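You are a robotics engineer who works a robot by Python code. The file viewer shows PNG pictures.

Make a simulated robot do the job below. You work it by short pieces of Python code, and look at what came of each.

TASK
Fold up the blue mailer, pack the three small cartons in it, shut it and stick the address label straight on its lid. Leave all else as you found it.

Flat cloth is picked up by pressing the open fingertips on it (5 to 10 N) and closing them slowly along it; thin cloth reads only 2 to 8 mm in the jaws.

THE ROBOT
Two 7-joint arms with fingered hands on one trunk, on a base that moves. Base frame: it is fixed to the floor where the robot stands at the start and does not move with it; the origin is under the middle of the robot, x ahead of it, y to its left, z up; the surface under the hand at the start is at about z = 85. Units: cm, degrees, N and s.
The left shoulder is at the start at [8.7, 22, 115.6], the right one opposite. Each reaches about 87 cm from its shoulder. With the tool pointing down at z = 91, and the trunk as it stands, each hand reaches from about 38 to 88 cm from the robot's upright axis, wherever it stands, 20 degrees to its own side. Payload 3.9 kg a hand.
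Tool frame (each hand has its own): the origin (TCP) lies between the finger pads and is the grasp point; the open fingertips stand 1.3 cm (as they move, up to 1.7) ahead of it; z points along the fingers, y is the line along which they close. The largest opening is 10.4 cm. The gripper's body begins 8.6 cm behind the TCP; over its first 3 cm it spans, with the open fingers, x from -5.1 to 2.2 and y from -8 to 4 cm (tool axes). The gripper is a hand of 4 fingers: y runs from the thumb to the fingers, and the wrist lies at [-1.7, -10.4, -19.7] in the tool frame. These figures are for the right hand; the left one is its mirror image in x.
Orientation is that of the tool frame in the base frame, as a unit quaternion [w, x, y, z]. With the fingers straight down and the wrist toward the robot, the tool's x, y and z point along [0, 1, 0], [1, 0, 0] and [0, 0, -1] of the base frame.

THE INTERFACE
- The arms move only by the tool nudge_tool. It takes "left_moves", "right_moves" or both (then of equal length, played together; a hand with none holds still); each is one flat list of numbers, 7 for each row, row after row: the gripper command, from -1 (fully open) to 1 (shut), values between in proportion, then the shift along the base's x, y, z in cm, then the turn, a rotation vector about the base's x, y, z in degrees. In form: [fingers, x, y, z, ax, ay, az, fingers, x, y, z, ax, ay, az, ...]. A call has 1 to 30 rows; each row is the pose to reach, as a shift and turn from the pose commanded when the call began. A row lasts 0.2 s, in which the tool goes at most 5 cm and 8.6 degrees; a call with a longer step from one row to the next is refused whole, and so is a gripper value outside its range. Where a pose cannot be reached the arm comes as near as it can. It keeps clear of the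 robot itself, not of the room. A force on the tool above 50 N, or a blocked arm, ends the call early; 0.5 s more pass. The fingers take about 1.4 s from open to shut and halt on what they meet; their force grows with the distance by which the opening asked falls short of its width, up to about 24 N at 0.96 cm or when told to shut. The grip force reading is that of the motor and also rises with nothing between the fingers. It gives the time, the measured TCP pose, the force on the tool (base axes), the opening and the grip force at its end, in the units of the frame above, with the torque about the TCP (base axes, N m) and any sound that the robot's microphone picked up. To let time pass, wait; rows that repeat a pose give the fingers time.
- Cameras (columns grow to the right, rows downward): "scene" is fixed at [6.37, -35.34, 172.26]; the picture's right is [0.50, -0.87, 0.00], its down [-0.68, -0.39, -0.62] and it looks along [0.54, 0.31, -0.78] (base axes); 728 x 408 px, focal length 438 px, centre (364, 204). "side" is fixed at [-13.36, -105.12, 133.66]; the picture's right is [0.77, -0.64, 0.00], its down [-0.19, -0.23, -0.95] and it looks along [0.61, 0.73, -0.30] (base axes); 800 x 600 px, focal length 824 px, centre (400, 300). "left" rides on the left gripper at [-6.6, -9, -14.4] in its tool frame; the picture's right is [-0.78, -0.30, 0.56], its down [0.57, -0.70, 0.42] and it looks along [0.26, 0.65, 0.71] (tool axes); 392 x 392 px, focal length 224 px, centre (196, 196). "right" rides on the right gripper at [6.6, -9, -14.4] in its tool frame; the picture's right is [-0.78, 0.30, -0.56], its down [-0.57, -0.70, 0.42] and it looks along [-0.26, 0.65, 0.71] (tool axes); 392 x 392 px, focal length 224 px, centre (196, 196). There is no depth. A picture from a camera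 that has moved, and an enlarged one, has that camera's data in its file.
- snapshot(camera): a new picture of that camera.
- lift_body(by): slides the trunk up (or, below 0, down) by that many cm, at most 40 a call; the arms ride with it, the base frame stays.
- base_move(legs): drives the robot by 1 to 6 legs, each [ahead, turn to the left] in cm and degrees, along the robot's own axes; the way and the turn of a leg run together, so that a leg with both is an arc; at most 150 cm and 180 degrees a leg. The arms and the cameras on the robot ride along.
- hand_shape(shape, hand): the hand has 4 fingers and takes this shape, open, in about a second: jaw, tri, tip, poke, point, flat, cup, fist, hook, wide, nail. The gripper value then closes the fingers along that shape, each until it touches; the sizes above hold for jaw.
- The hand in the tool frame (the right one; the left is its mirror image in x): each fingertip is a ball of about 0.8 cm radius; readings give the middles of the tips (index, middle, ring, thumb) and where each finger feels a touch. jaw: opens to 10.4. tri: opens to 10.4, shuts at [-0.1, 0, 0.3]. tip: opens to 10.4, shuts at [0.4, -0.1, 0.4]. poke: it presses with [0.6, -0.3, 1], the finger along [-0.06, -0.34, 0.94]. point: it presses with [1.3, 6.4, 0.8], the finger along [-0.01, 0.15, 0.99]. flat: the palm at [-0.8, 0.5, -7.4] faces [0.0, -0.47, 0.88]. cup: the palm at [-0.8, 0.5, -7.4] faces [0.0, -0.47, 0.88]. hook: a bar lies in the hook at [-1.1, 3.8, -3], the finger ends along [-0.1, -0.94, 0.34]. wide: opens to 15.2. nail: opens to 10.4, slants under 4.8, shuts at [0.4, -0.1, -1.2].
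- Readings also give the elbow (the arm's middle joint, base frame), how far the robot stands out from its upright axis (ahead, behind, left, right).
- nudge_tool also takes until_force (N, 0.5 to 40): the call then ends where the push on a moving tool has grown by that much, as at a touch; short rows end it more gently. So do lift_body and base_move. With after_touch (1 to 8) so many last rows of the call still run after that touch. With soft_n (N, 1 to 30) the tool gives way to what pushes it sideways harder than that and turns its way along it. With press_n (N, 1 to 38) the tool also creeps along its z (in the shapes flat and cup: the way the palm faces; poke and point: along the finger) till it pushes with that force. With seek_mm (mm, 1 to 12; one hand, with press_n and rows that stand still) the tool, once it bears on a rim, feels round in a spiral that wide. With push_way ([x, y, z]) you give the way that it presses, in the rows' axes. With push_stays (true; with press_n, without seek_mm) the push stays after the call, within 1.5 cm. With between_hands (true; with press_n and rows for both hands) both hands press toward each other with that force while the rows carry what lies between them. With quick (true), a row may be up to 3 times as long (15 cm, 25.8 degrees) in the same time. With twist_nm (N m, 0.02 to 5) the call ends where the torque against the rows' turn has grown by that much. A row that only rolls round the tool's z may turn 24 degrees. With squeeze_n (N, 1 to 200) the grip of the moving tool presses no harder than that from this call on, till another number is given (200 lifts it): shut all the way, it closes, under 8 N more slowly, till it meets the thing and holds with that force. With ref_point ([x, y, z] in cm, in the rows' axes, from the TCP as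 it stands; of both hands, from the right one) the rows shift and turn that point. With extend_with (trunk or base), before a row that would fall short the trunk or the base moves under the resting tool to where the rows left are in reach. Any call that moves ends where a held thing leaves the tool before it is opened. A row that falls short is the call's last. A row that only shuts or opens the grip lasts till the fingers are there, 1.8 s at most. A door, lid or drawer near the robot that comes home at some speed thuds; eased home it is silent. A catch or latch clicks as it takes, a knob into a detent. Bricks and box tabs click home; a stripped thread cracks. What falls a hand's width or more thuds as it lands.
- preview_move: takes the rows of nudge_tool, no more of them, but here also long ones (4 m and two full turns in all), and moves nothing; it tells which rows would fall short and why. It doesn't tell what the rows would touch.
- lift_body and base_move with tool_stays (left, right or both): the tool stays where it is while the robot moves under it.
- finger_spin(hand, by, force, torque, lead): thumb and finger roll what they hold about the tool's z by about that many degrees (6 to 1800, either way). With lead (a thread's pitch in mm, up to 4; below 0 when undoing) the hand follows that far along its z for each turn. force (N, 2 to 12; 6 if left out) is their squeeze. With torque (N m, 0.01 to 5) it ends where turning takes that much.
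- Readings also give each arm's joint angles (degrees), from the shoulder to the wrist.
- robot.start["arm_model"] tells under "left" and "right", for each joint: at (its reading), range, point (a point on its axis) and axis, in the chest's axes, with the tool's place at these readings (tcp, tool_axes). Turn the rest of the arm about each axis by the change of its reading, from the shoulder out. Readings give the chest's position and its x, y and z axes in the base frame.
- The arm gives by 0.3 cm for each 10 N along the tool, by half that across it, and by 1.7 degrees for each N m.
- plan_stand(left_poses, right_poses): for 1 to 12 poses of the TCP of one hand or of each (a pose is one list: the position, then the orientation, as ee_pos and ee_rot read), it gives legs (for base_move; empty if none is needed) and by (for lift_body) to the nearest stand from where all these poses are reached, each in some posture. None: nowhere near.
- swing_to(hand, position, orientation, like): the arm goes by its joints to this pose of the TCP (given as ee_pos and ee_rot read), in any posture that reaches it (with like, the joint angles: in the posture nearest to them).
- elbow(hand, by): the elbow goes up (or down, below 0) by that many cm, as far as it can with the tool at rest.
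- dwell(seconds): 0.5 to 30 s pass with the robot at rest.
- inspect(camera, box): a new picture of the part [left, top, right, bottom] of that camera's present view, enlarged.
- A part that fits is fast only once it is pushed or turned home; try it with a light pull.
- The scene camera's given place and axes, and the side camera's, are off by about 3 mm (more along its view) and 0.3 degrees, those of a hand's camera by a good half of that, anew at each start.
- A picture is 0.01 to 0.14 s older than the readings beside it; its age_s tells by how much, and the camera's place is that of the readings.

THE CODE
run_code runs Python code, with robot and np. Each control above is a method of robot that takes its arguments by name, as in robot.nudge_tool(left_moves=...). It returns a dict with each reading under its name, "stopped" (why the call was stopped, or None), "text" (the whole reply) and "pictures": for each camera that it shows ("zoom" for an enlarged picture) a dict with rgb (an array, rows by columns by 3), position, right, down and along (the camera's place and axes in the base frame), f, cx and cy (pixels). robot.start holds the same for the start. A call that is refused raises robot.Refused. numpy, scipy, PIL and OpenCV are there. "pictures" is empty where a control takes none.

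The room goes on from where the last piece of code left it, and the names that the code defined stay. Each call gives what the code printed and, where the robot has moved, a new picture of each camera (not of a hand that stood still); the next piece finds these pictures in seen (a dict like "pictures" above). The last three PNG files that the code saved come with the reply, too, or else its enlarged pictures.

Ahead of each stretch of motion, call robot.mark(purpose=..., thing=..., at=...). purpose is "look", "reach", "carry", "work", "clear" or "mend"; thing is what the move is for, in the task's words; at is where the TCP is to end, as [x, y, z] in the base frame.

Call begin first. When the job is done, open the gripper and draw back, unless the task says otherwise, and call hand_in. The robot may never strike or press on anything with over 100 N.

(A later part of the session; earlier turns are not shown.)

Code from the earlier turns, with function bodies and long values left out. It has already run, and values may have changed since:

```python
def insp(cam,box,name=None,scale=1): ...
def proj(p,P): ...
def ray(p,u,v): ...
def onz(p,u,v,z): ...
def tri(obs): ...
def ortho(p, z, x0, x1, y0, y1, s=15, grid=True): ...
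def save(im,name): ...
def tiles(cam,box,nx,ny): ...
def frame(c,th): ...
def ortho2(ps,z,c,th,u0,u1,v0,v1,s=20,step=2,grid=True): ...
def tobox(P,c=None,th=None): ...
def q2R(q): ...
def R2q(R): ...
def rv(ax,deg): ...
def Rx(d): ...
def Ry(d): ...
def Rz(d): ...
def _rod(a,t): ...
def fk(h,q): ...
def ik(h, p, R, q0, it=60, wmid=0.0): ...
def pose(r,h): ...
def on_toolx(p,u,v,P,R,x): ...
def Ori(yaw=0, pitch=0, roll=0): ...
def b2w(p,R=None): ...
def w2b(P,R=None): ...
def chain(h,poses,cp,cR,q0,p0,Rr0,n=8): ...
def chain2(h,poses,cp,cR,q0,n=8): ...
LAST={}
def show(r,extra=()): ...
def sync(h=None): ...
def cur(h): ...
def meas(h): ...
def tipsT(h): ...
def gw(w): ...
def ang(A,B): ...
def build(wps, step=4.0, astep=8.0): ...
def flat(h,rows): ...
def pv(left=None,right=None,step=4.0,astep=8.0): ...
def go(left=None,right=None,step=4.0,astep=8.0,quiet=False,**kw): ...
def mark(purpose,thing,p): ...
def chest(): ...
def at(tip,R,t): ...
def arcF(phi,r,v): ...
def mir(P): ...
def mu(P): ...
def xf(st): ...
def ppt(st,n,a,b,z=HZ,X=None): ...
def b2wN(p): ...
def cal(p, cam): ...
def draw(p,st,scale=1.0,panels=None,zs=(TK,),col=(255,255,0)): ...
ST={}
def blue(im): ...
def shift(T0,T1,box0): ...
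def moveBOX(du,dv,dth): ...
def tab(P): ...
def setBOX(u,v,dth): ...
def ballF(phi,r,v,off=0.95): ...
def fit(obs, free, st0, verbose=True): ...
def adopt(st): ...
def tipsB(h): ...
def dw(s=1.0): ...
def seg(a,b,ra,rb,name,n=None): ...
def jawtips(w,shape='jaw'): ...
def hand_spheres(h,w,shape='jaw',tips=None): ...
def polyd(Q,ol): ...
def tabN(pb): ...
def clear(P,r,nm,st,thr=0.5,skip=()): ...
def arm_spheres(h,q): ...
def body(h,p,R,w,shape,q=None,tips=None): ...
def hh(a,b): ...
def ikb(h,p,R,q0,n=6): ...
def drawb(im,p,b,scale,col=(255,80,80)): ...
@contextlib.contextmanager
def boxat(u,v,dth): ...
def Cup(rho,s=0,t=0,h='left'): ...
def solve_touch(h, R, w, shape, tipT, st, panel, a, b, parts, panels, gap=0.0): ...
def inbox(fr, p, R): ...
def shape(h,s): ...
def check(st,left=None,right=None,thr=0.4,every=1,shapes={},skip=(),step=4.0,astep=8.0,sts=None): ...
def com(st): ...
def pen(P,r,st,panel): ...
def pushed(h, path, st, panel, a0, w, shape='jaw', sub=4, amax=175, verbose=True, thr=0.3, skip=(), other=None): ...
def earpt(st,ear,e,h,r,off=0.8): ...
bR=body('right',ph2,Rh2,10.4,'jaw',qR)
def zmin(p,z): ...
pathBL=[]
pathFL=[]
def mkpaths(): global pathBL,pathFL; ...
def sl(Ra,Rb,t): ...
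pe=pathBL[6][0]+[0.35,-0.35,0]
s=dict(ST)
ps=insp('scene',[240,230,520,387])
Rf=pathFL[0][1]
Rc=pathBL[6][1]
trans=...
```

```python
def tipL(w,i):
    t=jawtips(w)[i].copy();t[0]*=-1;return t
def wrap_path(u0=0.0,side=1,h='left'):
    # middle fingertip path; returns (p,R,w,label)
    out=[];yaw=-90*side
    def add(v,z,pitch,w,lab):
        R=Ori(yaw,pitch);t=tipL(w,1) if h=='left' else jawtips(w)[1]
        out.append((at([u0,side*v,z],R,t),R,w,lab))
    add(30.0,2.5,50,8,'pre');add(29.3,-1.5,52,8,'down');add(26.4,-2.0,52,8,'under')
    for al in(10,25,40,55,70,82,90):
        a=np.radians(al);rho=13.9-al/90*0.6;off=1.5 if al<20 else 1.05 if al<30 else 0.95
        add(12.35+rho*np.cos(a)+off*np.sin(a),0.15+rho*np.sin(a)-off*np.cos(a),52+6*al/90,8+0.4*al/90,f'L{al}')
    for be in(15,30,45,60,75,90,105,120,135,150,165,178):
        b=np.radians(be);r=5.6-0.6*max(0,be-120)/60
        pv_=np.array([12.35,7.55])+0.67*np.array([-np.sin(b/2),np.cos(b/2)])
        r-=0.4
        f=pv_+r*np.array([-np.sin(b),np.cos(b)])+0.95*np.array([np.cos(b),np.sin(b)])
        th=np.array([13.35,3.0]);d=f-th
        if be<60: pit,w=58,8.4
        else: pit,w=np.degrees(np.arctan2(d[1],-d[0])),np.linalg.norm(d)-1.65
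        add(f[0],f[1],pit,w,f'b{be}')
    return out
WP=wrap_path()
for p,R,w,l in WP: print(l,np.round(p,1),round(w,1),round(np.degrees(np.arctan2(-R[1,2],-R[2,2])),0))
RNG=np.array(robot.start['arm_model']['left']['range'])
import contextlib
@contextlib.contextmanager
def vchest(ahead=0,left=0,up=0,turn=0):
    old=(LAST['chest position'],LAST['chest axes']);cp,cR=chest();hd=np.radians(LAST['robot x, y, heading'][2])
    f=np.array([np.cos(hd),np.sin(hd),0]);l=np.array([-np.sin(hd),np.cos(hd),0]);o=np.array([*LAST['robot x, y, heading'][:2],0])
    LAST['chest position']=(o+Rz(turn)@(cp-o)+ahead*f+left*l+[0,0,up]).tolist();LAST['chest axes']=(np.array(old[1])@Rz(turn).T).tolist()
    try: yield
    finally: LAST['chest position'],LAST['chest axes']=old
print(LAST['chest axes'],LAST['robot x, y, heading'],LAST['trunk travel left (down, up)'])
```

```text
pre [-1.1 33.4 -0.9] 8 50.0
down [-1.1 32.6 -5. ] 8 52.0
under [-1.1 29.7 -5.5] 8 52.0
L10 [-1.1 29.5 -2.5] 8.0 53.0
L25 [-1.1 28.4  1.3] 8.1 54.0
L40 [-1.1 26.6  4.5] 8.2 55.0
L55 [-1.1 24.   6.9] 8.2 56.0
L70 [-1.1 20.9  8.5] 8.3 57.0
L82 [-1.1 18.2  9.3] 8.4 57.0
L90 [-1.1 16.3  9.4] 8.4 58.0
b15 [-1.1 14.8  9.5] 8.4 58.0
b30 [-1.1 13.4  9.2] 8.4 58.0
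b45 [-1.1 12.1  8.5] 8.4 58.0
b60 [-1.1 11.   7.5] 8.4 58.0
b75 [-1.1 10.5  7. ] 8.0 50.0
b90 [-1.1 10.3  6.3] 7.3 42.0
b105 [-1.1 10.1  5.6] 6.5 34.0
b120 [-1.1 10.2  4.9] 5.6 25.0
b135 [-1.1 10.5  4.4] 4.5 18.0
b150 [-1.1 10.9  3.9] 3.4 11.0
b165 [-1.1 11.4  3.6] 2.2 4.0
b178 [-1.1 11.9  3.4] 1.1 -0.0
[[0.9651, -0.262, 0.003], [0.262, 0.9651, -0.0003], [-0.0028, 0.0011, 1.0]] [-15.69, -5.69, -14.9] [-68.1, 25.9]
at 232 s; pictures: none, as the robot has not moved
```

```python
seq=[(np.array(t[0],float),t[1]) for t in trans]+pathFL[1:]+[(np.array([-3.5,16,3.5]),Ori(-92,45)),(np.array([-2,26,3.5]),Ori(-90,48))]+[(p,R) for p,R,w,l in WP]
def run(h,seq,q):
    o=[]
    for p,R in seq:
        q,ep,er=ikb(h,p,R,q);o.append(np.r_[q,ep])
    return np.array(o)
np.set_printoptions(linewidth=200,suppress=True)
for ah,up,tu in[(0,0,0),(-10,0,0),(-16,0,0),(-12,-8,0),(-18,-8,0),(-12,0,-15),(-14,-8,-15)]:
    qL=np.array(LAST['left_joint angles']);qR=np.array(LAST['right_joint angles'])
    for t in(0.33,0.66,1):
        with vchest(ah*t,0,up*t,tu*t):
            qL,_,_=ikb('left',*cur('left'),qL);qR,eR,_=ikb('right',*meas('right'),qR)
    with vchest(ah,0,up,tu):
        o=run('left',seq,qL)
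    mar=np.minimum(o[:,:7]-RNG[:,0],RNG[:,1]-o[:,:7]).min(0)
    print((ah,up,tu),'right',np.round(qR).astype(int),round(eR,2),'margins',np.round(mar).astype(int),'maxerr',round(o[:,7].max(),1),'max step',np.round(np.abs(np.diff(o[:,:7],axis=0)).max(0)).astype(int))
    print('   j5',np.round(o[:,4]).astype(int));print('   j6',np.round(o[:,5]).astype(int));print('   j1',np.round(o[:,0]).astype(int))
```

```text
(0, 0, 0) right [ 41  72 -65 114  64 -35   8] 0.0 margins [  3   5  87  14 126  35 136] maxerr 3.4 max step [17 13  6 10 12 19 21]
   j5 [-11 -16 -26 -35 -38 -26 -21 -21 -21 -17  -7  -1   4  -3  -3   0   1   2   1   0  -1  -1  -2  -2  -2  -2  -2  -2  -2  -3  -4  -5  -3   0   2   6   9]
   j6 [-18 -15 -10  -3   4   5   2  -4  -8 -13 -17 -18 -18 -11   4  23  29  26  23  19  14   9   5   2   1   0   0   0   1 -11 -24 -35 -47 -57 -66 -74 -80]
   j1 [-19 -26 -38 -51 -63 -63 -63 -56 -46 -34 -22 -14  -7 -23 -39 -47 -42 -37 -39 -41 -39 -36 -31 -27 -24 -22 -20 -18 -16 -15 -12  -7  -2   2   6  10  14]
(-10, 0, 0) right [ 52  58 -66  90  80 -39  -9] 0.0 margins [ 20   3  84  28 106  55 127] maxerr 3.4 max step [19 12  7 12 16 17 15]
   j5 [ -3  -6 -15 -28 -43 -53 -58 -54 -47 -35 -23 -16 -12 -21 -25 -24 -23 -23 -23 -24 -25 -25 -25 -24 -24 -24 -24 -24 -23 -22 -16  -7   4  13  22  30  35]
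   j6 [-19 -19 -17 -14  -8  -2  -2 -11 -15 -16 -15 -12  -9  -8   2  19  27  25  21  17  12   8   5   4   4   3   4   5   6  -6 -17 -28 -37 -44 -50 -56 -60]
   j1 [  0  -7 -18 -29 -39 -46 -42 -26 -16  -7   3  10  16  -1 -20 -32 -29 -25 -26 -26 -23 -19 -13  -9  -6  -4  -2   0   1   6  14  22  29  35  40  44  47]
(-16, 0, 0) right [ 58  47 -65  69  89 -43 -22] 0.0 margins [ 38   4  66  36  95  70 116] maxerr 0.0 max step [19 15 10 14 17 15 19]
   j5 [  2  -1 -10 -22 -39 -56 -69 -55 -47 -36 -24 -18 -15 -23 -27 -28 -26 -26 -27 -27 -28 -28 -27 -27 -27 -26 -26 -26 -26 -24 -18  -7   7  19  32  42  50]
   j6 [-17 -18 -19 -17 -13  -8 -11 -17 -18 -16 -11  -7  -3  -5   2  18  25  24  21  16  12   9   6   6   6   6   7   8   9  -2 -12 -21 -28 -33 -37 -41 -45]
   j1 [ 11   4  -6 -17 -25 -28 -19  -8  -2   5  14  21  27  10  -9 -22 -20 -15 -16 -15 -12  -8  -3   2   4   6   8  10  11  17  25  34  44  52  58  63  66]
(-12, -8, 0) right [ 59  60 -62  90  86 -47 -10] 0.0 margins [ 37  25  89  17 107  48 129] maxerr 0.0 max step [20  8  7 13 17 18  9]
   j5 [ -3  -7 -17 -31 -48 -57 -55 -45 -37 -25 -12  -4   2 -10 -16 -19 -19 -19 -19 -19 -19 -19 -18 -18 -18 -18 -18 -18 -18 -13  -5   5  15  24  32  39  44]
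   j6 [-30 -31 -31 -31 -31 -34 -39 -37 -35 -32 -27 -24 -20 -21 -12   6  14  12   8   4  -1  -6  -8  -9  -9 -10  -9  -8  -7 -18 -28 -37 -45 -51 -57 -63 -67]
   j1 [  8   2  -7 -16 -20 -16  -7  -4   0   5  12  19  25   8 -12 -29 -28 -23 -23 -21 -16 -11  -4   0   3   5   7   9  10  16  24  31  38  43  48  52  54]
(-18, -8, 0) right [ 65  49 -62  69  92 -50 -21] 0.0 margins [ 49  24  83  25 111  56 129] maxerr 0.0 max step [19  8  8 15 16 15  9]
   j5 [  3  -1 -10 -22 -38 -48 -48 -38 -30 -20  -6   2   8  -5 -10 -13 -13 -13 -13 -13 -12 -12 -11 -11 -11 -11 -11 -11 -12  -7   1  11  22  32  41  48  53]
   j6 [-28 -29 -31 -32 -33 -35 -38 -36 -33 -29 -23 -19 -14 -18 -12   3  11  10   6   2  -2  -6  -8  -8  -7  -7  -6  -5  -4 -14 -23 -30 -37 -43 -49 -54 -59]
   j1 [ 18  12   3  -5  -9  -5   4   6   9  14  22  28  34  18  -1 -17 -17 -12 -12  -9  -5   0   6  10  13  15  17  18  19  25  32  40  47  53  58  61  64]
(-12, 0, -15) right [ 65  27 -67  61  87 -46 -26] 0.0 margins [ 16   3 100  23 112  52 128] maxerr 4.9 max step [20 12  7 10 14 18 15]
   j5 [ -1  -6 -15 -28 -42 -47 -52 -51 -46 -35 -23 -17 -12 -22 -25 -23 -21 -21 -22 -23 -23 -24 -24 -24 -24 -23 -23 -23 -23 -22 -17  -8   2  11  20  27  32]
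   j6 [-19 -18 -15 -11  -5   0  -2  -8 -13 -15 -14 -12 -10  -7   6  24  30  28  25  20  16  11   8   6   5   5   4   5   6  -6 -17 -28 -37 -45 -52 -58 -63]
   j1 [ -9 -16 -26 -37 -46 -50 -44 -33 -25 -17  -9  -3   3 -14 -34 -45 -40 -36 -37 -38 -36 -31 -26 -21 -18 -15 -12 -10  -9  -5   0   7  13  19  24  28  31]
(-14, -8, -15) right [ 72  29 -64  60  90 -53 -24] 0.0 margins [ 20  26  97  13 103  50 121] maxerr 0.0 max step [23 11  8 10 19 20 10]
   j5 [ -2  -6 -17 -32 -51 -61 -58 -48 -40 -28 -15  -7  -2 -14 -22 -25 -24 -25 -25 -25 -25 -25 -25 -24 -24 -24 -24 -25 -25 -19 -10   1  13  23  32  40  45]
   j6 [-31 -31 -30 -28 -28 -34 -39 -37 -34 -31 -27 -23 -20 -19  -7  13  20  17  14   9   4  -1  -5  -7  -7  -8  -8  -7  -6 -17 -27 -36 -43 -50 -56 -61 -65]
   j1 [ -2  -9 -18 -26 -29 -23 -14 -13 -11  -6  -1   5  10  -6 -29 -46 -42 -37 -37 -36 -32 -26 -19 -14 -10  -7  -5  -3  -2   4  10  18  25  31  36  40  43]
at 232 s; pictures: none, as the robot has not moved
```

```python
mark('clear','blue mailer back-left ear',trans[2][0])
r=go(left=trans[:3],quiet=True);print(r['stopped'])
mark('reach','blue mailer front-left ear (make room for the arm)',pathFL[0][0])
r=robot.base_move(legs=[[-13,0]],tool_stays='both');show(r)
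if not r['stopped']:
    r=robot.lift_body(by=-8,tool_stays='both');show(r)
print(LAST['robot x, y, heading'],LAST['chest position'])
ps=insp('scene',[240,230,520,387]);save(draw(ps,ST,1.6),'a.png')
```

```text
None
t 237.8 stopped: None
left p [-2.17 19.65  3.17] F [0.3 0.7 0.1] w 0.0 g 24.0 q [-15  -1 -32 111  -1 -20  -9]
    tips [[-2.75, 18.88, 3.13], [-1.03, 19.48, 3.18], [0.87, 19.87, 3.54], [-2.06, 19.82, 2.86]]
right p [-8.05 -2.74  1.42] F [-0.3  0.2 22.6] w 9.69 g 0.0 q [ 54  52 -63  80  84 -42 -15]
    tips [[-2.11, -2.01, 1.1], [-2.12, -4.35, 1.0], [-2.49, -6.72, 1.49], [-14.07, -2.22, 1.32]]
  > right_still pressing with : 22
  > right_touch : [None, [-0.95, 6.21, 1.23], None, None]
t 240.0 stopped: None
left p [-2.07 19.52  3.31] F [-0.  -0.4  1.2] w 0.0 g 24.2 q [-12  -3 -33 121  -4 -34  -8]
    tips [[-2.65, 18.76, 3.27], [-0.92, 19.35, 3.32], [0.97, 19.74, 3.67], [-1.96, 19.69, 3.0]]
right p [-8.06 -2.73  1.42] F [-0.8  0.9 20.4] w 9.69 g 0.0 q [ 58  58 -60  88  86 -48 -11]
    tips [[-2.12, -2.01, 1.11], [-2.13, -4.35, 1.01], [-2.5, -6.72, 1.5], [-14.08, -2.22, 1.31]]
  > right_still pressing with : 22
  > right_touch : [None, [-0.82, 6.29, 1.22], None, None]
[-28.22, -2.46, -15.3] [-28.5, -2.2, 114.79]
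at 241 s; pictures: scene, left, side, a.png
```

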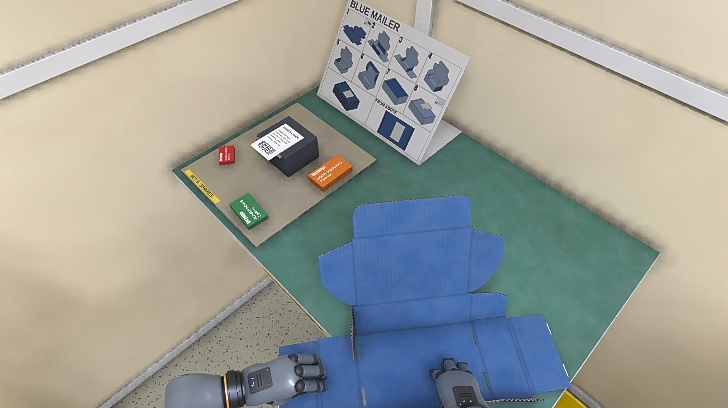

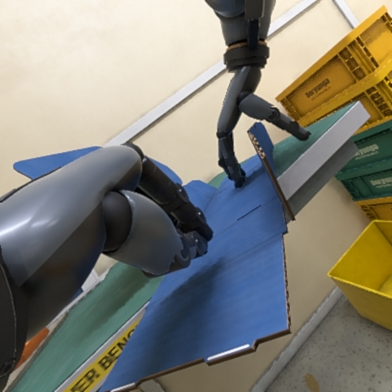

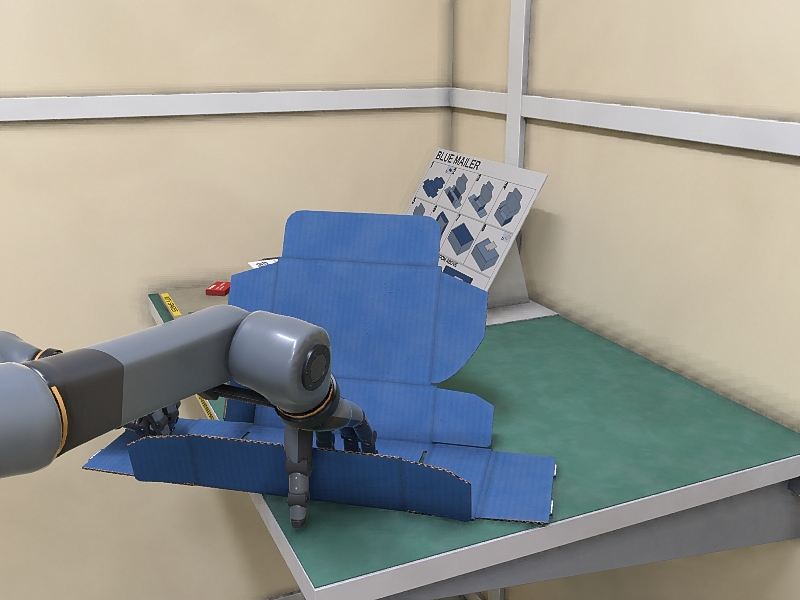

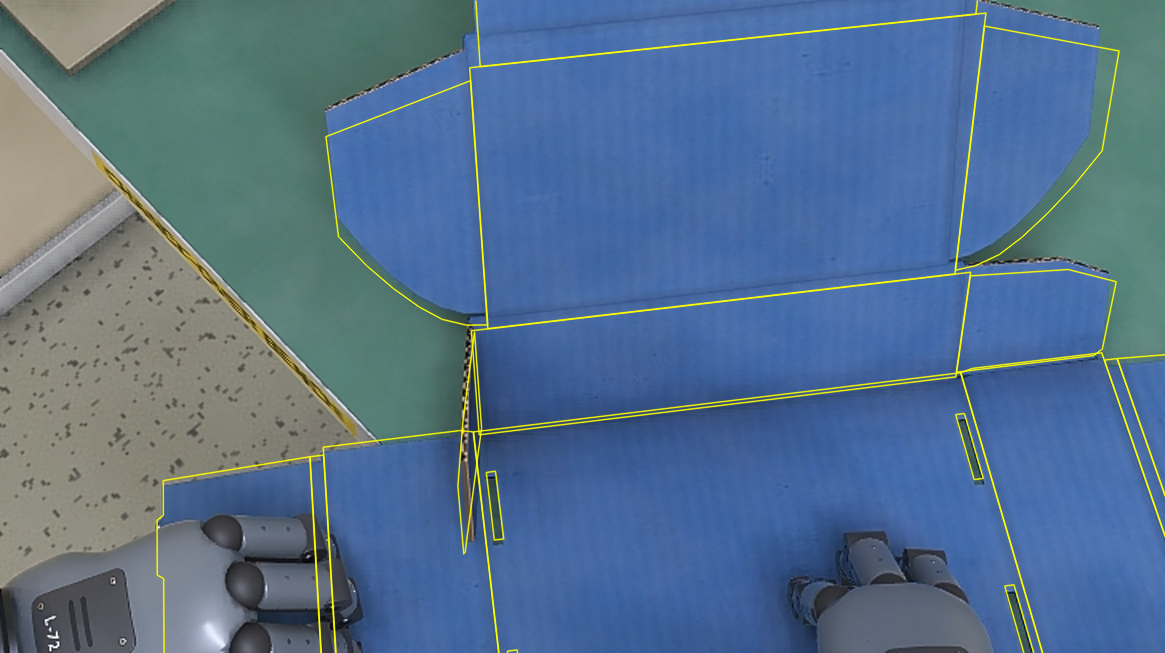

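```python
ST['BL']=81;ST['B']=66.5
wl=trans[3:]+[(p,R,None,2 if i<3 else 1) for i,(p,R) in enumerate(pathFL[1:6])]
check(ST,left=wl,thr=0.4,skip=('FL',));r=pv(left=wl)
if 'every row' in r['text']:
    mark('reach','blue mailer front-left ear',pathFL[0][0])
    r=go(left=trans[3:],quiet=True)
    if not r['stopped']:
        mark('work','blue mailer front-left ear (fold it in)',pathFL[-1][0])
        r=go(left=wl[4:],quiet=True)
    show(r)
s=dict(ST);s['FL']=117
ps=insp('scene',[260,270,506,408]);save(draw(ps,s,1.6),'a.png')
```

```text
end q {'left': [22, 30, -50, 105, -8, -22, 45]}
14 rows: every row is in reach
t 248.8 stopped: None
left p [-3.97 11.93  3.58] F [0.8 1.3 0. ] w 0.0 g 24.2 q [ 20  26 -47 106  -2 -23  35]
    tips [[-4.64, 11.58, 3.57], [-2.9, 11.48, 3.54], [-0.95, 11.4, 3.8], [-3.83, 12.06, 3.26]]
right p [-8.03 -2.73  1.38] F [-0.1 -1.1 22.2] w 9.68 g 0.0 q [ 58  58 -60  88  86 -48 -11]
    tips [[-2.09, -2.0, 1.1], [-2.1, -4.34, 1.0], [-2.47, -6.71, 1.5], [-14.05, -2.21, 1.24]]
  > right_still pressing with : 22
  > right_touch : [None, [-0.78, 6.27, 1.17], None, None]
  > left joints allow a turn about the tool's z of : [220.0, -40.0]
at 250 s; pictures: scene, left, side, a.png
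```

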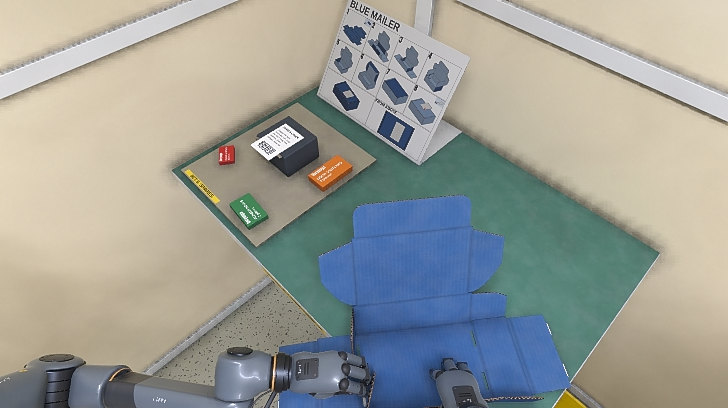

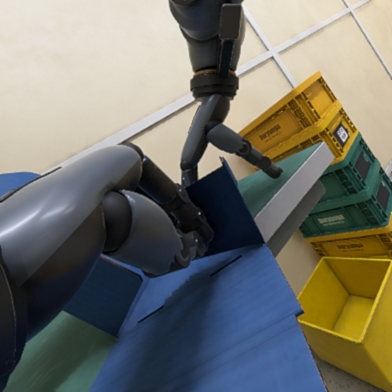

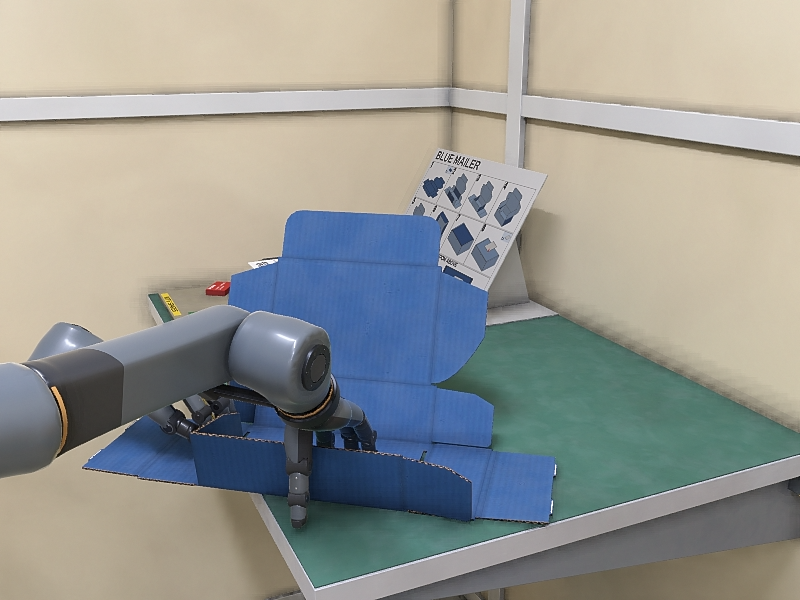

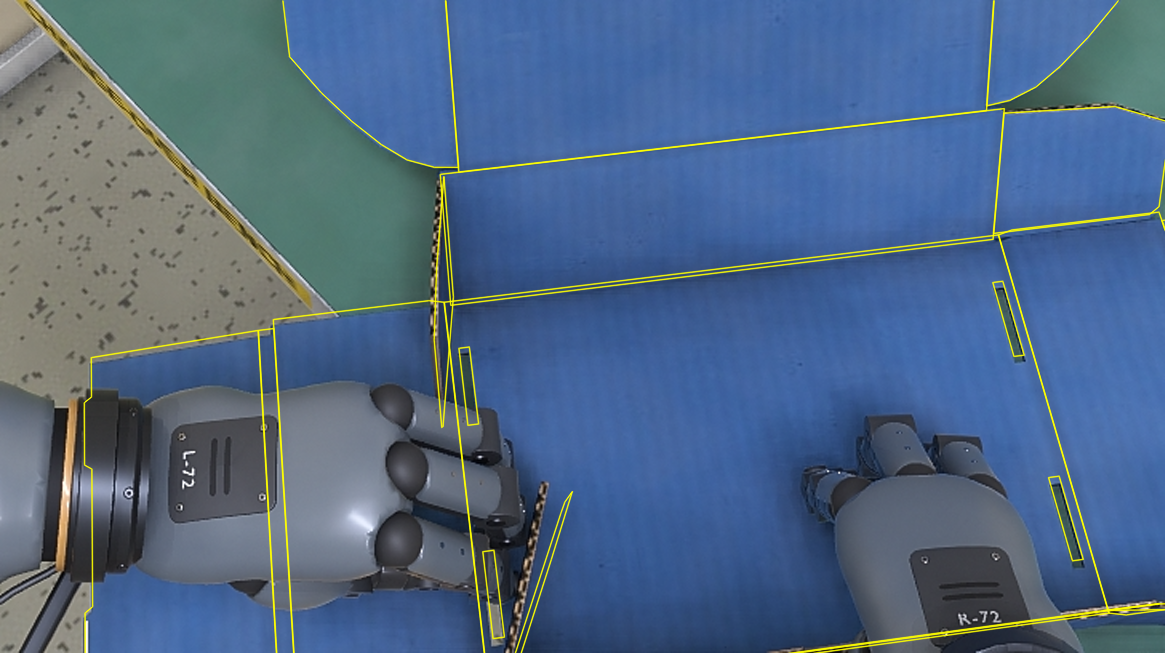

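```python
pe=pathFL[6][0]+[-0.62,-0.62,0]
r=go(left=[((pathFL[5][0]+pe)/2+[0.15,0,0],sl(pathFL[5][1],pathFL[6][1],.5),None,1),(pe,pathFL[6][1],None,1)])
s=dict(ST);s['FL']=140;s['F']=73
ps=insp('scene',[260,270,506,408]);save(draw(ps,s,1.6),'a.png')
pl=seen['left'] if False else robot.snapshot(camera='left')['pictures']['left'];save(draw(pl,s,2.5),'b.png')
```

```text
t 252.7 stopped: None
left p [-4.93  9.28  3.44] F [0.4 0.8 0.8] w 0.0 g 23.8 q [ 26  27 -50 101   4 -20  34]
    tips [[-5.62, 8.97, 3.43], [-3.89, 8.75, 3.4], [-1.95, 8.54, 3.66], [-4.78, 9.4, 3.12]]
right p [-8.02 -2.73  1.38] F [ 0.6 -0.2 21.8] w 9.69 g 0.1 q [ 58  58 -60  88  86 -48 -11]
    tips [[-2.07, -1.99, 1.1], [-2.08, -4.33, 1.0], [-2.45, -6.7, 1.49], [-14.04, -2.22, 1.24]]
  > right_still pressing with : 22
  > right_touch : [None, [-0.77, 6.29, 1.19], None, None]
  > left joints allow a turn about the tool's z of : [220.0, -40.0]
at 255 s; pictures: scene, left, side, a.png, b.png
```

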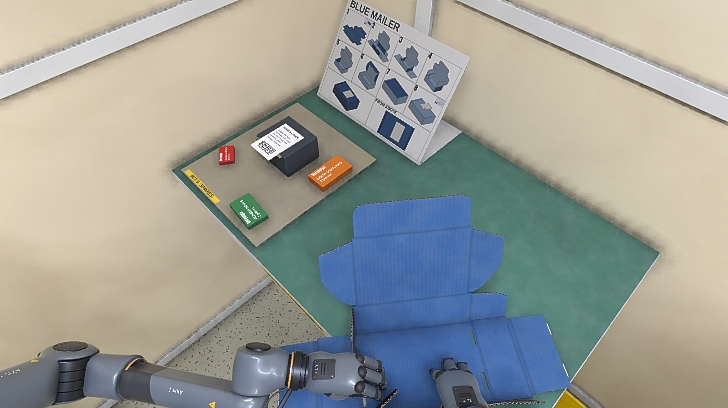

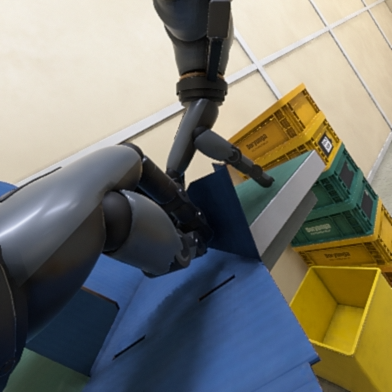

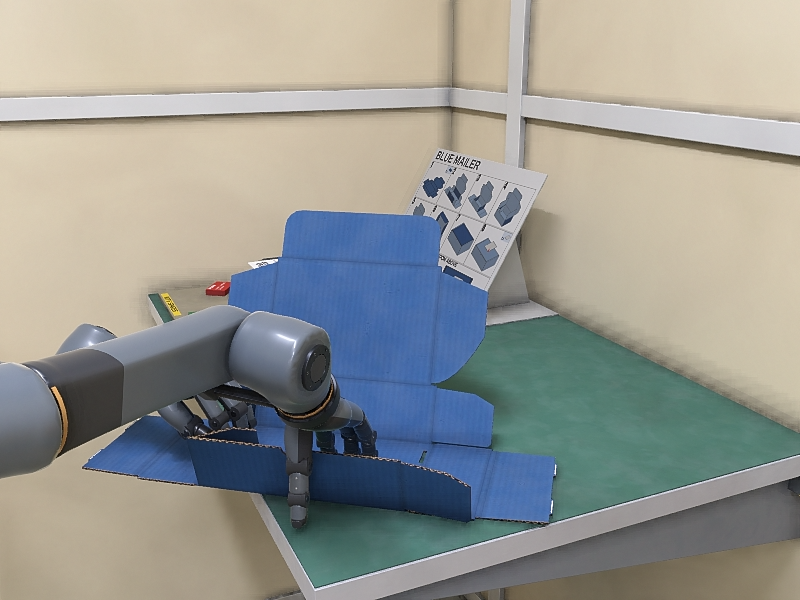

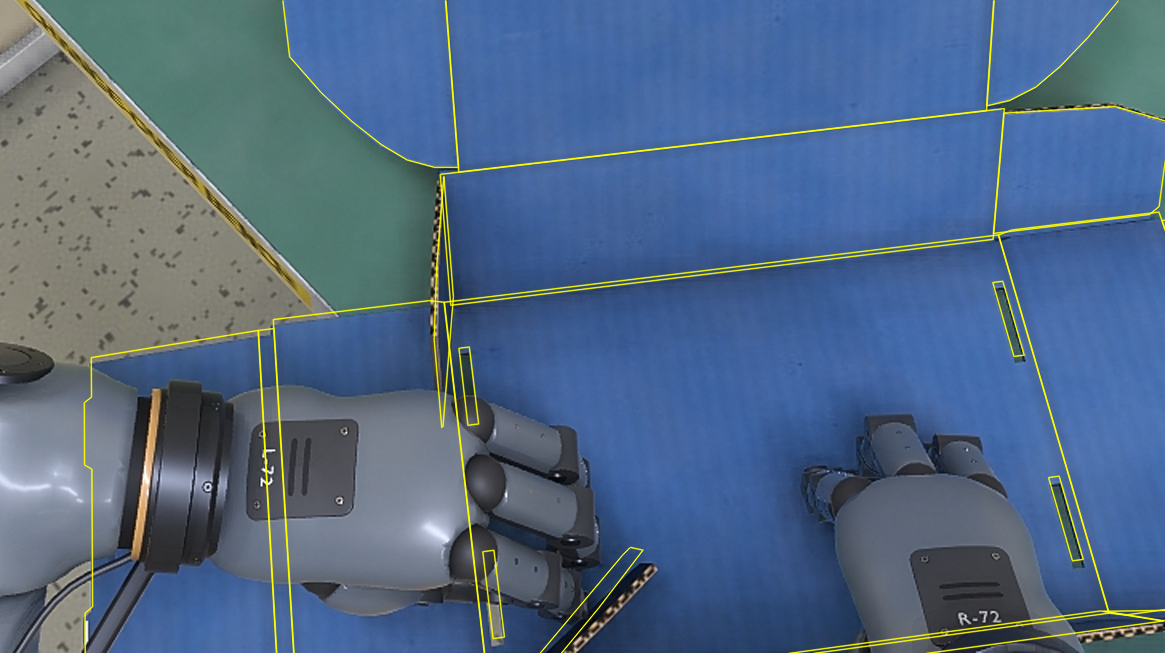

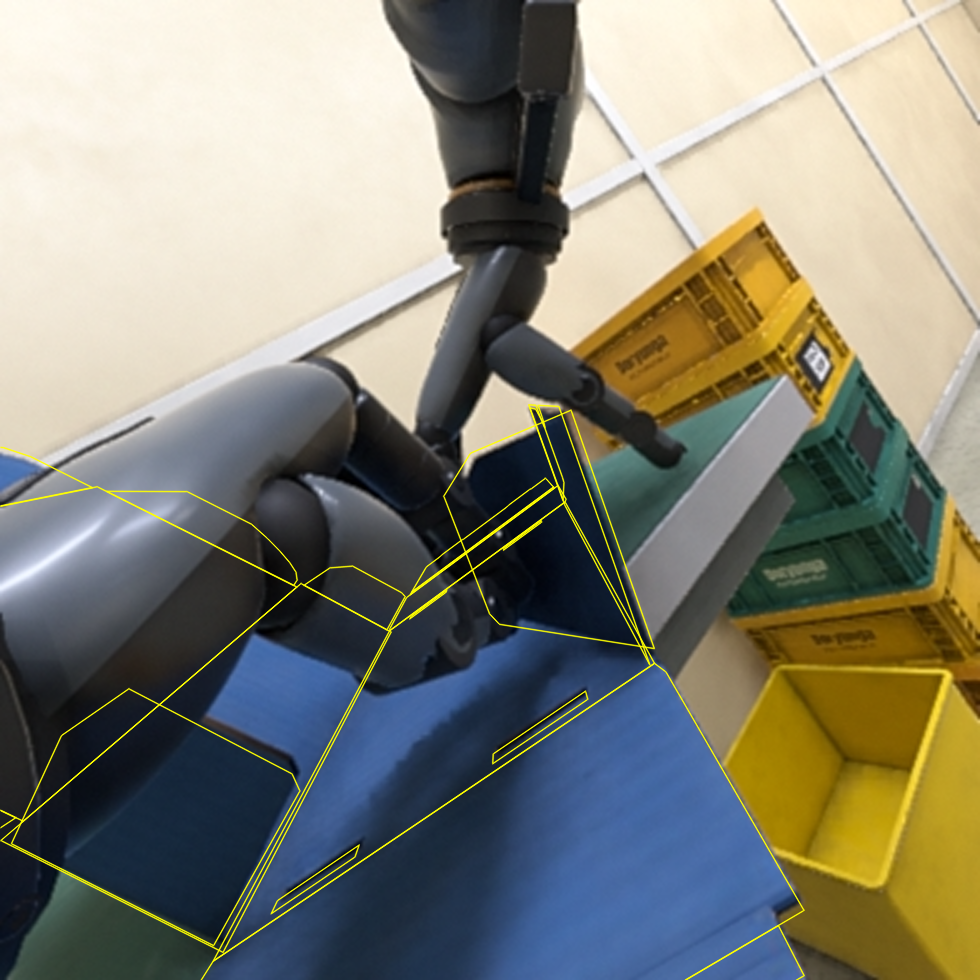

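```python
ST['FL']=81;ST['F']=70.5
Rc=pathFL[6][1];Rp_0=WP[0][1]
out=[([-3.9,12,3.5],Rc,None,1),([-2.8,15.8,3.6],sl(Rc,Rp_0,.2),None,1),([-1.8,23,3.7],sl(Rc,Rp_0,.5),gw(0.5),2),([-1.3,28.5,3.2],sl(Rc,Rp_0,.8),gw(3),2),([-1.1,32,0.6],Rp_0,gw(6),2),([-1.1,33.0,-2.6],Rp_0,gw(8),2),(WP[1][0],WP[1][1],gw(8),1),(WP[2][0],WP[2][1],gw(8),1)]
check(ST,left=out,thr=0.5,skip=('FL',))
def pushedL(path,st,sub=4,thr=0.3,h='left',P_=('L','Lr','Li'),other=None):
    st=dict(st);q=np.array(LAST[h+'_joint angles']);Lk,Lr,Li=P_
    def dmin(P,r): return min(pen(P,r,st,k)[0] for k in P_)
    for i in range(len(path)):
        for s in (np.linspace(0,1,sub+1)[1:] if i else [1.]):
            a,b=path[max(i-1,0)],path[i];p=a[0]+(b[0]-a[0])*s;R=sl(a[1],b[1],s);w=a[2]+(b[2]-a[2])*s
            P,r,nm=body(h,p,R,w,'jaw');k=np.array([not n.startswith('thumb') for n in nm]);n_=0
            while pen(P[k],r[k],st,Li)[0]<0 and n_<400:
                n_+=1
                if st.get(Lk,0)<90: st[Lk]=st.get(Lk,0)+0.5
                else: st[Lr]=st.get(Lr,0)+0.25;st[Li]=st.get(Li,0)+0.25
        d,j,Q=pen(P[k],r[k],st,Li);q,ep,er=ikb(h,p,R,q);bb=body(h,p,R,w,'jaw',q)
        print(b[3],np.round(p,1),'L',st.get(Lk,0),'b',2*st.get(Lr,0),nm[k][j],round(d,1),np.round(Q[:2],1),clear(*bb,st,thr,skip=(Li,)),'IK' if ep>0.3 else '',np.round(q).astype(int).tolist(),hh(bb,other)[0] if other else '')
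bR=body('right',*meas('right'),9.7,'jaw',np.array(LAST['right_joint angles']))
s=dict(ST);s.update(FL=90,BL=90,F=85,B=85)
pushedL(WP[2:],s,other=bR)
pv(left=out+[(p,R,gw(w),1) for p,R,w,l in WP[3:]])
```

```text
12.0 ('left', [-1.1, 29.7, -5.5], {('middle3', 'Li'): -0.0, ('index2', 'Li'): -0.1, ('ring3', 'Li'): -0.4, ('ring2', 'Li'): -0.4, ('middle2', 'Li'): -0.3, ('index3', 'Li'): -0.0})
end q {'left': [-21, 28, -33, 112, -15, 11, 27]}
under [-1.1 29.7 -5.5] L 2.0 b 0 ring2 0.0 [ 2.3 28.2] {}  [-21, 29, -33, 113, -14, 11, 26] 27.2
L10 [-1.1 29.5 -2.5] L 13.0 b 0 ring2 0.1 [ 2.3 27.7] {}  [-21, 30, -32, 118, -15, 7, 28] 26.8
L25 [-1.1 28.4  1.3] L 27.5 b 0 ring2 0.1 [ 2.3 27.9] {}  [-19, 32, -32, 122, -15, 2, 31] 24.4
L40 [-1.1 26.6  4.5] L 41.0 b 0 middle2 0.1 [ 0.  27.6] {}  [-15, 32, -33, 124, -15, -2, 32] 21.9
L55 [-1.1 24.   6.9] L 55.5 b 0 middle3 0.1 [ 0.  25.9] {}  [-9, 31, -34, 124, -14, -6, 34] 19.4
L70 [-1.1 20.9  8.5] L 70.0 b 0 middle3 0.0 [ 0.  25.8] {}  [-3, 28, -35, 121, -14, -9, 34] 16.9
L82 [-1.1 18.2  9.3] L 82.0 b 0 middle3 0.0 [ 0.  25.7] {}  [2, 25, -36, 117, -14, -10, 34] 15.2
L90 [-1.1 16.3  9.4] L 90.0 b 0.5 middle3 0.0 [ 0.  25.6] {}  [4, 22, -36, 114, -14, -10, 34] 14.2
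b15 [-1.1 14.8  9.5] L 90.0 b 15.0 middle3 0.0 [ 0.  25.6] {}  [7, 21, -36, 111, -14, -10, 34] 12.8
b30 [-1.1 13.4  9.2] L 90.0 b 30.5 middle3 0.0 [ 0.  25.6] {}  [8, 19, -36, 108, -14, -9, 33] 11.4
b45 [-1.1 12.1  8.5] L 90.0 b 45.5 middle3 0.0 [ 0.  25.6] {}  [10, 17, -36, 105, -14, -8, 33] 10.0
b60 [-1.1 11.   7.5] L 90.0 b 60.0 middle3 0.0 [ 0.  25.6] {('thumb3', 'L'): 0.2}  [11, 15, -36, 101, -14, -7, 32] 8.7
b75 [-1.1 10.5  7. ] L 90.0 b 75.5 middle3 0.0 [ 0.  25.6] {('thumb3', 'L'): 0.2}  [17, 21, -40, 103, -10, -18, 36] 7.7
b90 [-1.1 10.3  6.3] L 90.0 b 90.5 middle3 0.0 [ 0.  25.6] {('thumb3', 'L'): 0.2}  [24, 26, -45, 105, -2, -28, 39] 7.1
b105 [-1.1 10.1  5.6] L 90.0 b 105.5 middle3 0.0 [ 0.  25.6] {('thumb3', 'L'): 0.2}  [31, 30, -49, 106, 7, -37, 39] 6.9
b120 [-1.1 10.2  4.9] L 90.0 b 120.5 index3 0.0 [-2.1 25.5] {('thumb3', 'L'): 0.1}  [37, 33, -51, 106, 16, -45, 38] 7.1
b135 [-1.1 10.5  4.4] L 90.0 b 135.5 index3 0.0 [-2.  25.4] {('thumb3', 'L'): 0.1}  [42, 33, -53, 105, 25, -52, 37] 7.6
b150 [-1.1 10.9  3.9] L 90.0 b 150.5 index3 0.0 [-2.  25.3] {('thumb3', 'L'): 0.1}  [47, 33, -54, 103, 32, -58, 35] 7.9
b165 [-1.1 11.4  3.6] L 90.0 b 165.5 index3 0.0 [-1.9 25.1] {('thumb3', 'L'): 0.1}  [50, 32, -55, 101, 39, -64, 33] 8.3
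b178 [-1.1 11.9  3.4] L 90.0 b 178.5 index3 0.0 [-1.9 25. ] {('thumb3', 'L'): 0.1}  [53, 32, -55, 99, 43, -68, 32] 8.8
35 rows: every row is in reach
at 257 s; pictures: scene, side
```

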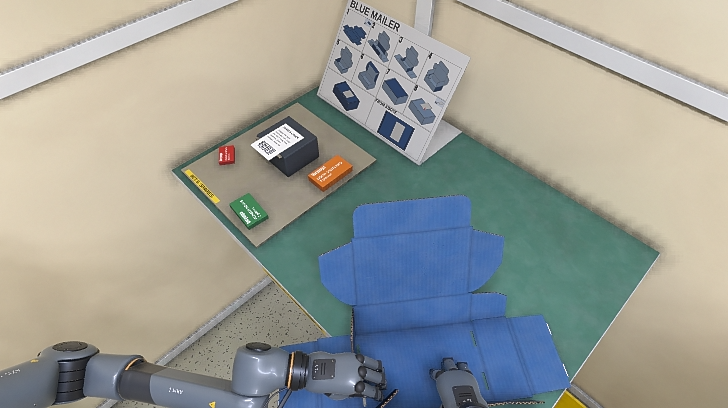

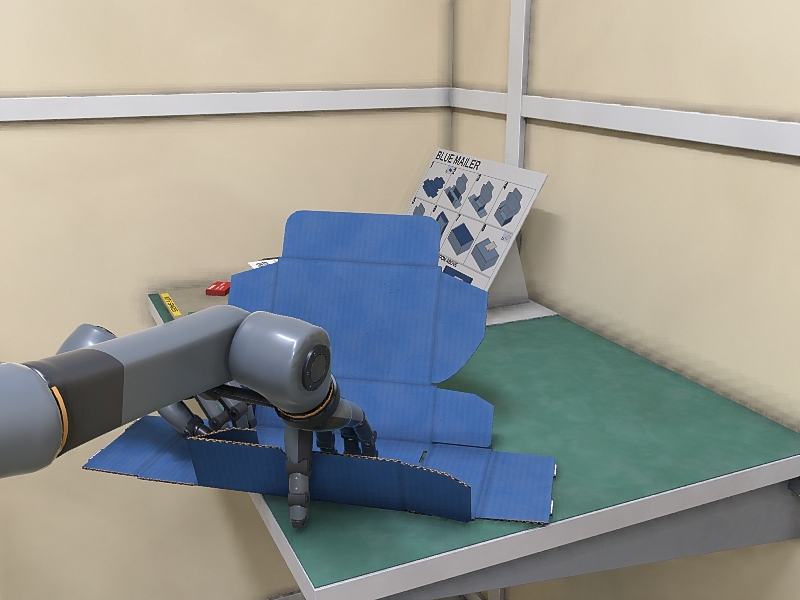

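```python
out[-2]=(WP[1][0]+[0,0,-0.4],WP[1][1],gw(8),1);out[-1]=(WP[2][0]+[0,0,-0.7],WP[2][1],gw(8),1)
mark('reach','blue mailer left side wall',out[-1][0])
r=go(left=out,quiet=True)
if not r['stopped']:
    mark('work','blue mailer left side wall (fold it up)',WP[9][0])
    r=go(left=[(p,R,gw(8),1) for p,R,w,l in WP[3:7]],quiet=True)
show(r)
s=dict(ST);s['L']=55
ps=insp('scene',[260,270,506,408]);save(draw(ps,s,1.6),'a.png')
```

```text
t 263.7 stopped: None
left p [-1.28 24.16  6.81] F [ 0.9  0.4 -0.7] w 8.01 g 0.0 q [ -9  31 -34 125 -10  -7  29]
    tips [[-2.42, 21.11, 10.55], [-0.13, 21.15, 10.42], [2.1, 21.41, 10.74], [-1.23, 26.71, 2.65]]
right p [-8.03 -2.73  1.36] F [ 0.  -0.8 21. ] w 9.68 g 0.0 q [ 58  58 -60  88  86 -48 -11]
    tips [[-2.09, -2.0, 1.06], [-2.1, -4.34, 0.97], [-2.47, -6.71, 1.47], [-14.05, -2.21, 1.23]]
  > left_touch : [None, [1.06, 6.5, -0.47], None, None]
  > right_still pressing with : 22
  > right_touch : [None, [-0.75, 6.37, 1.18], None, None]
  > left joints allow a turn about the tool's z of : [310.0, -30.0]
at 265 s; pictures: scene, left, side, a.png
```

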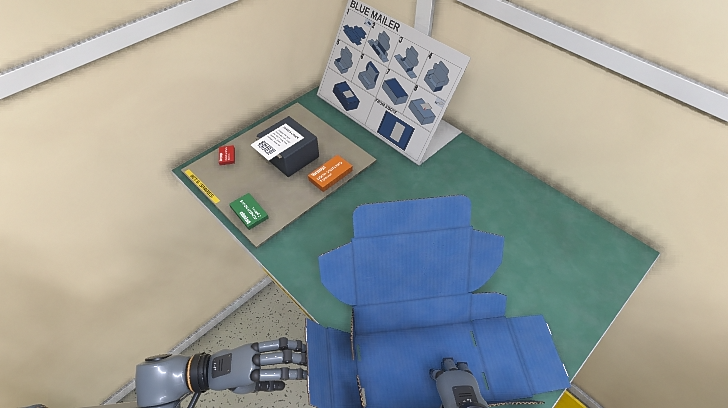

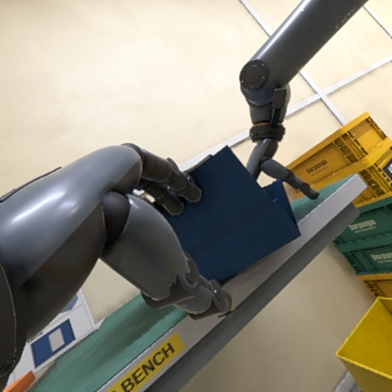

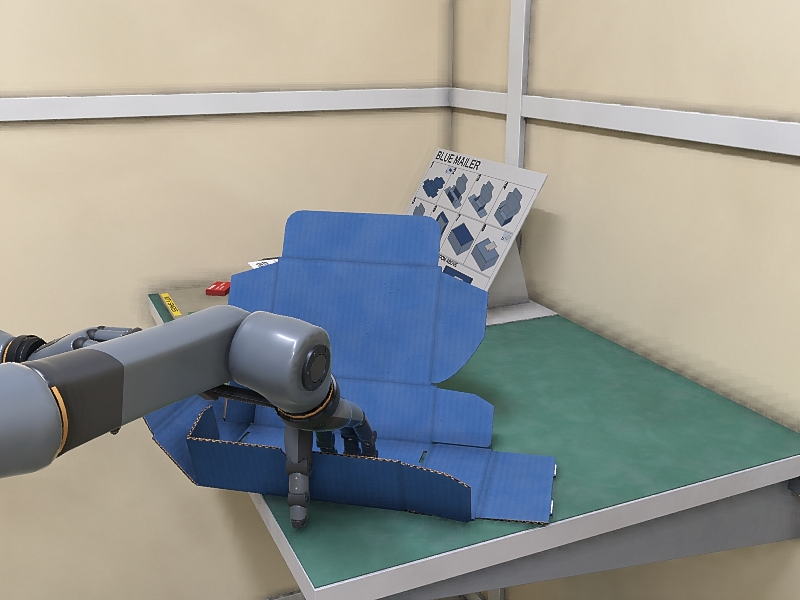

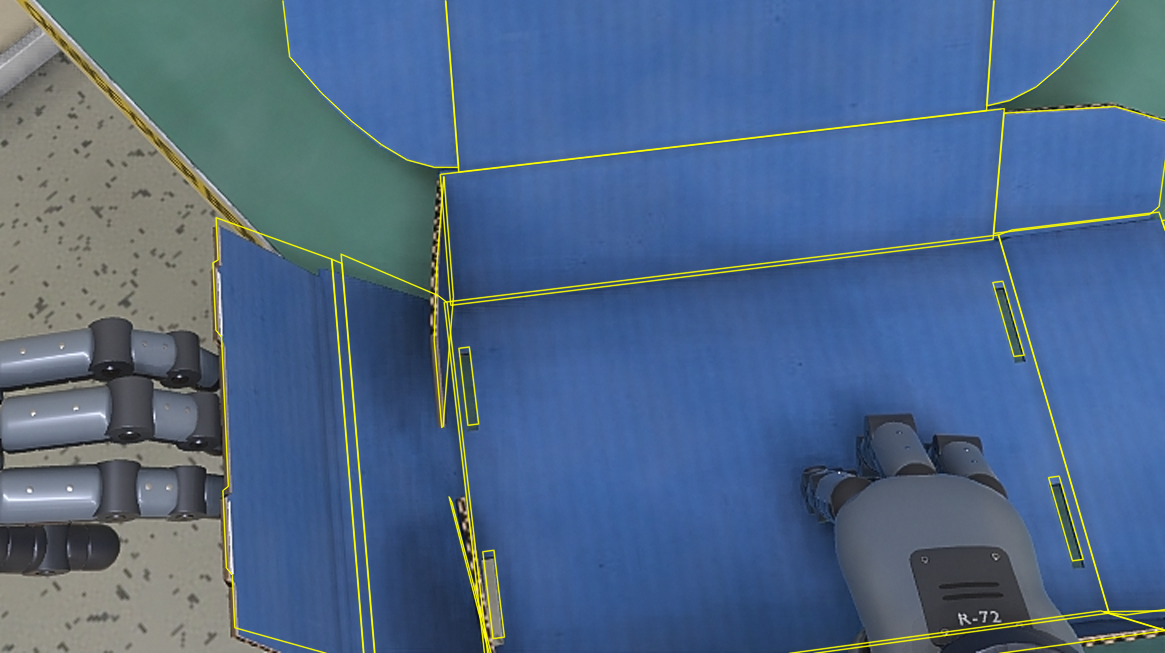

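```python
ST['FL']=85
r=go(left=[(p,R,gw(8.4),1) for p,R,w,l in WP[7:12]])
s=dict(ST);s.update(L=90,Lr=15,Li=15,FL=90,BL=90)
ps=insp('scene',[260,270,506,408]);save(draw(ps,s,1.6),'a.png')
pa=insp('side',[100,310,380,520]);save(draw(pa,s,1.5),'b.png')
```

```text
t 268.9 stopped: None
left p [-1.28 13.53  9.12] F [-0.1  0.3  1.1] w 8.44 g 0.0 q [  8  18 -36 109  -9 -10  28]
    tips [[-2.43, 10.6, 13.22], [-0.22, 10.57, 13.19], [2.13, 10.85, 13.29], [-1.26, 16.03, 4.64]]
right p [-8.08 -2.72  1.39] F [-0.2  0.  21.4] w 9.69 g 0.1 q [ 58  58 -60  88  86 -48 -11]
    tips [[-2.13, -2.0, 1.1], [-2.15, -4.33, 1.0], [-2.52, -6.7, 1.5], [-14.1, -2.2, 1.26]]
  > left_touch : [None, [1.48, 5.11, 1.35], None, None]
  > right_still pressing with : 22
  > right_touch : [None, [-0.76, 6.24, 1.21], None, None]
  > left joints allow a turn about the tool's z of : [270.0, -20.0]
at 271 s; pictures: scene, left, side, a.png, b.png
```

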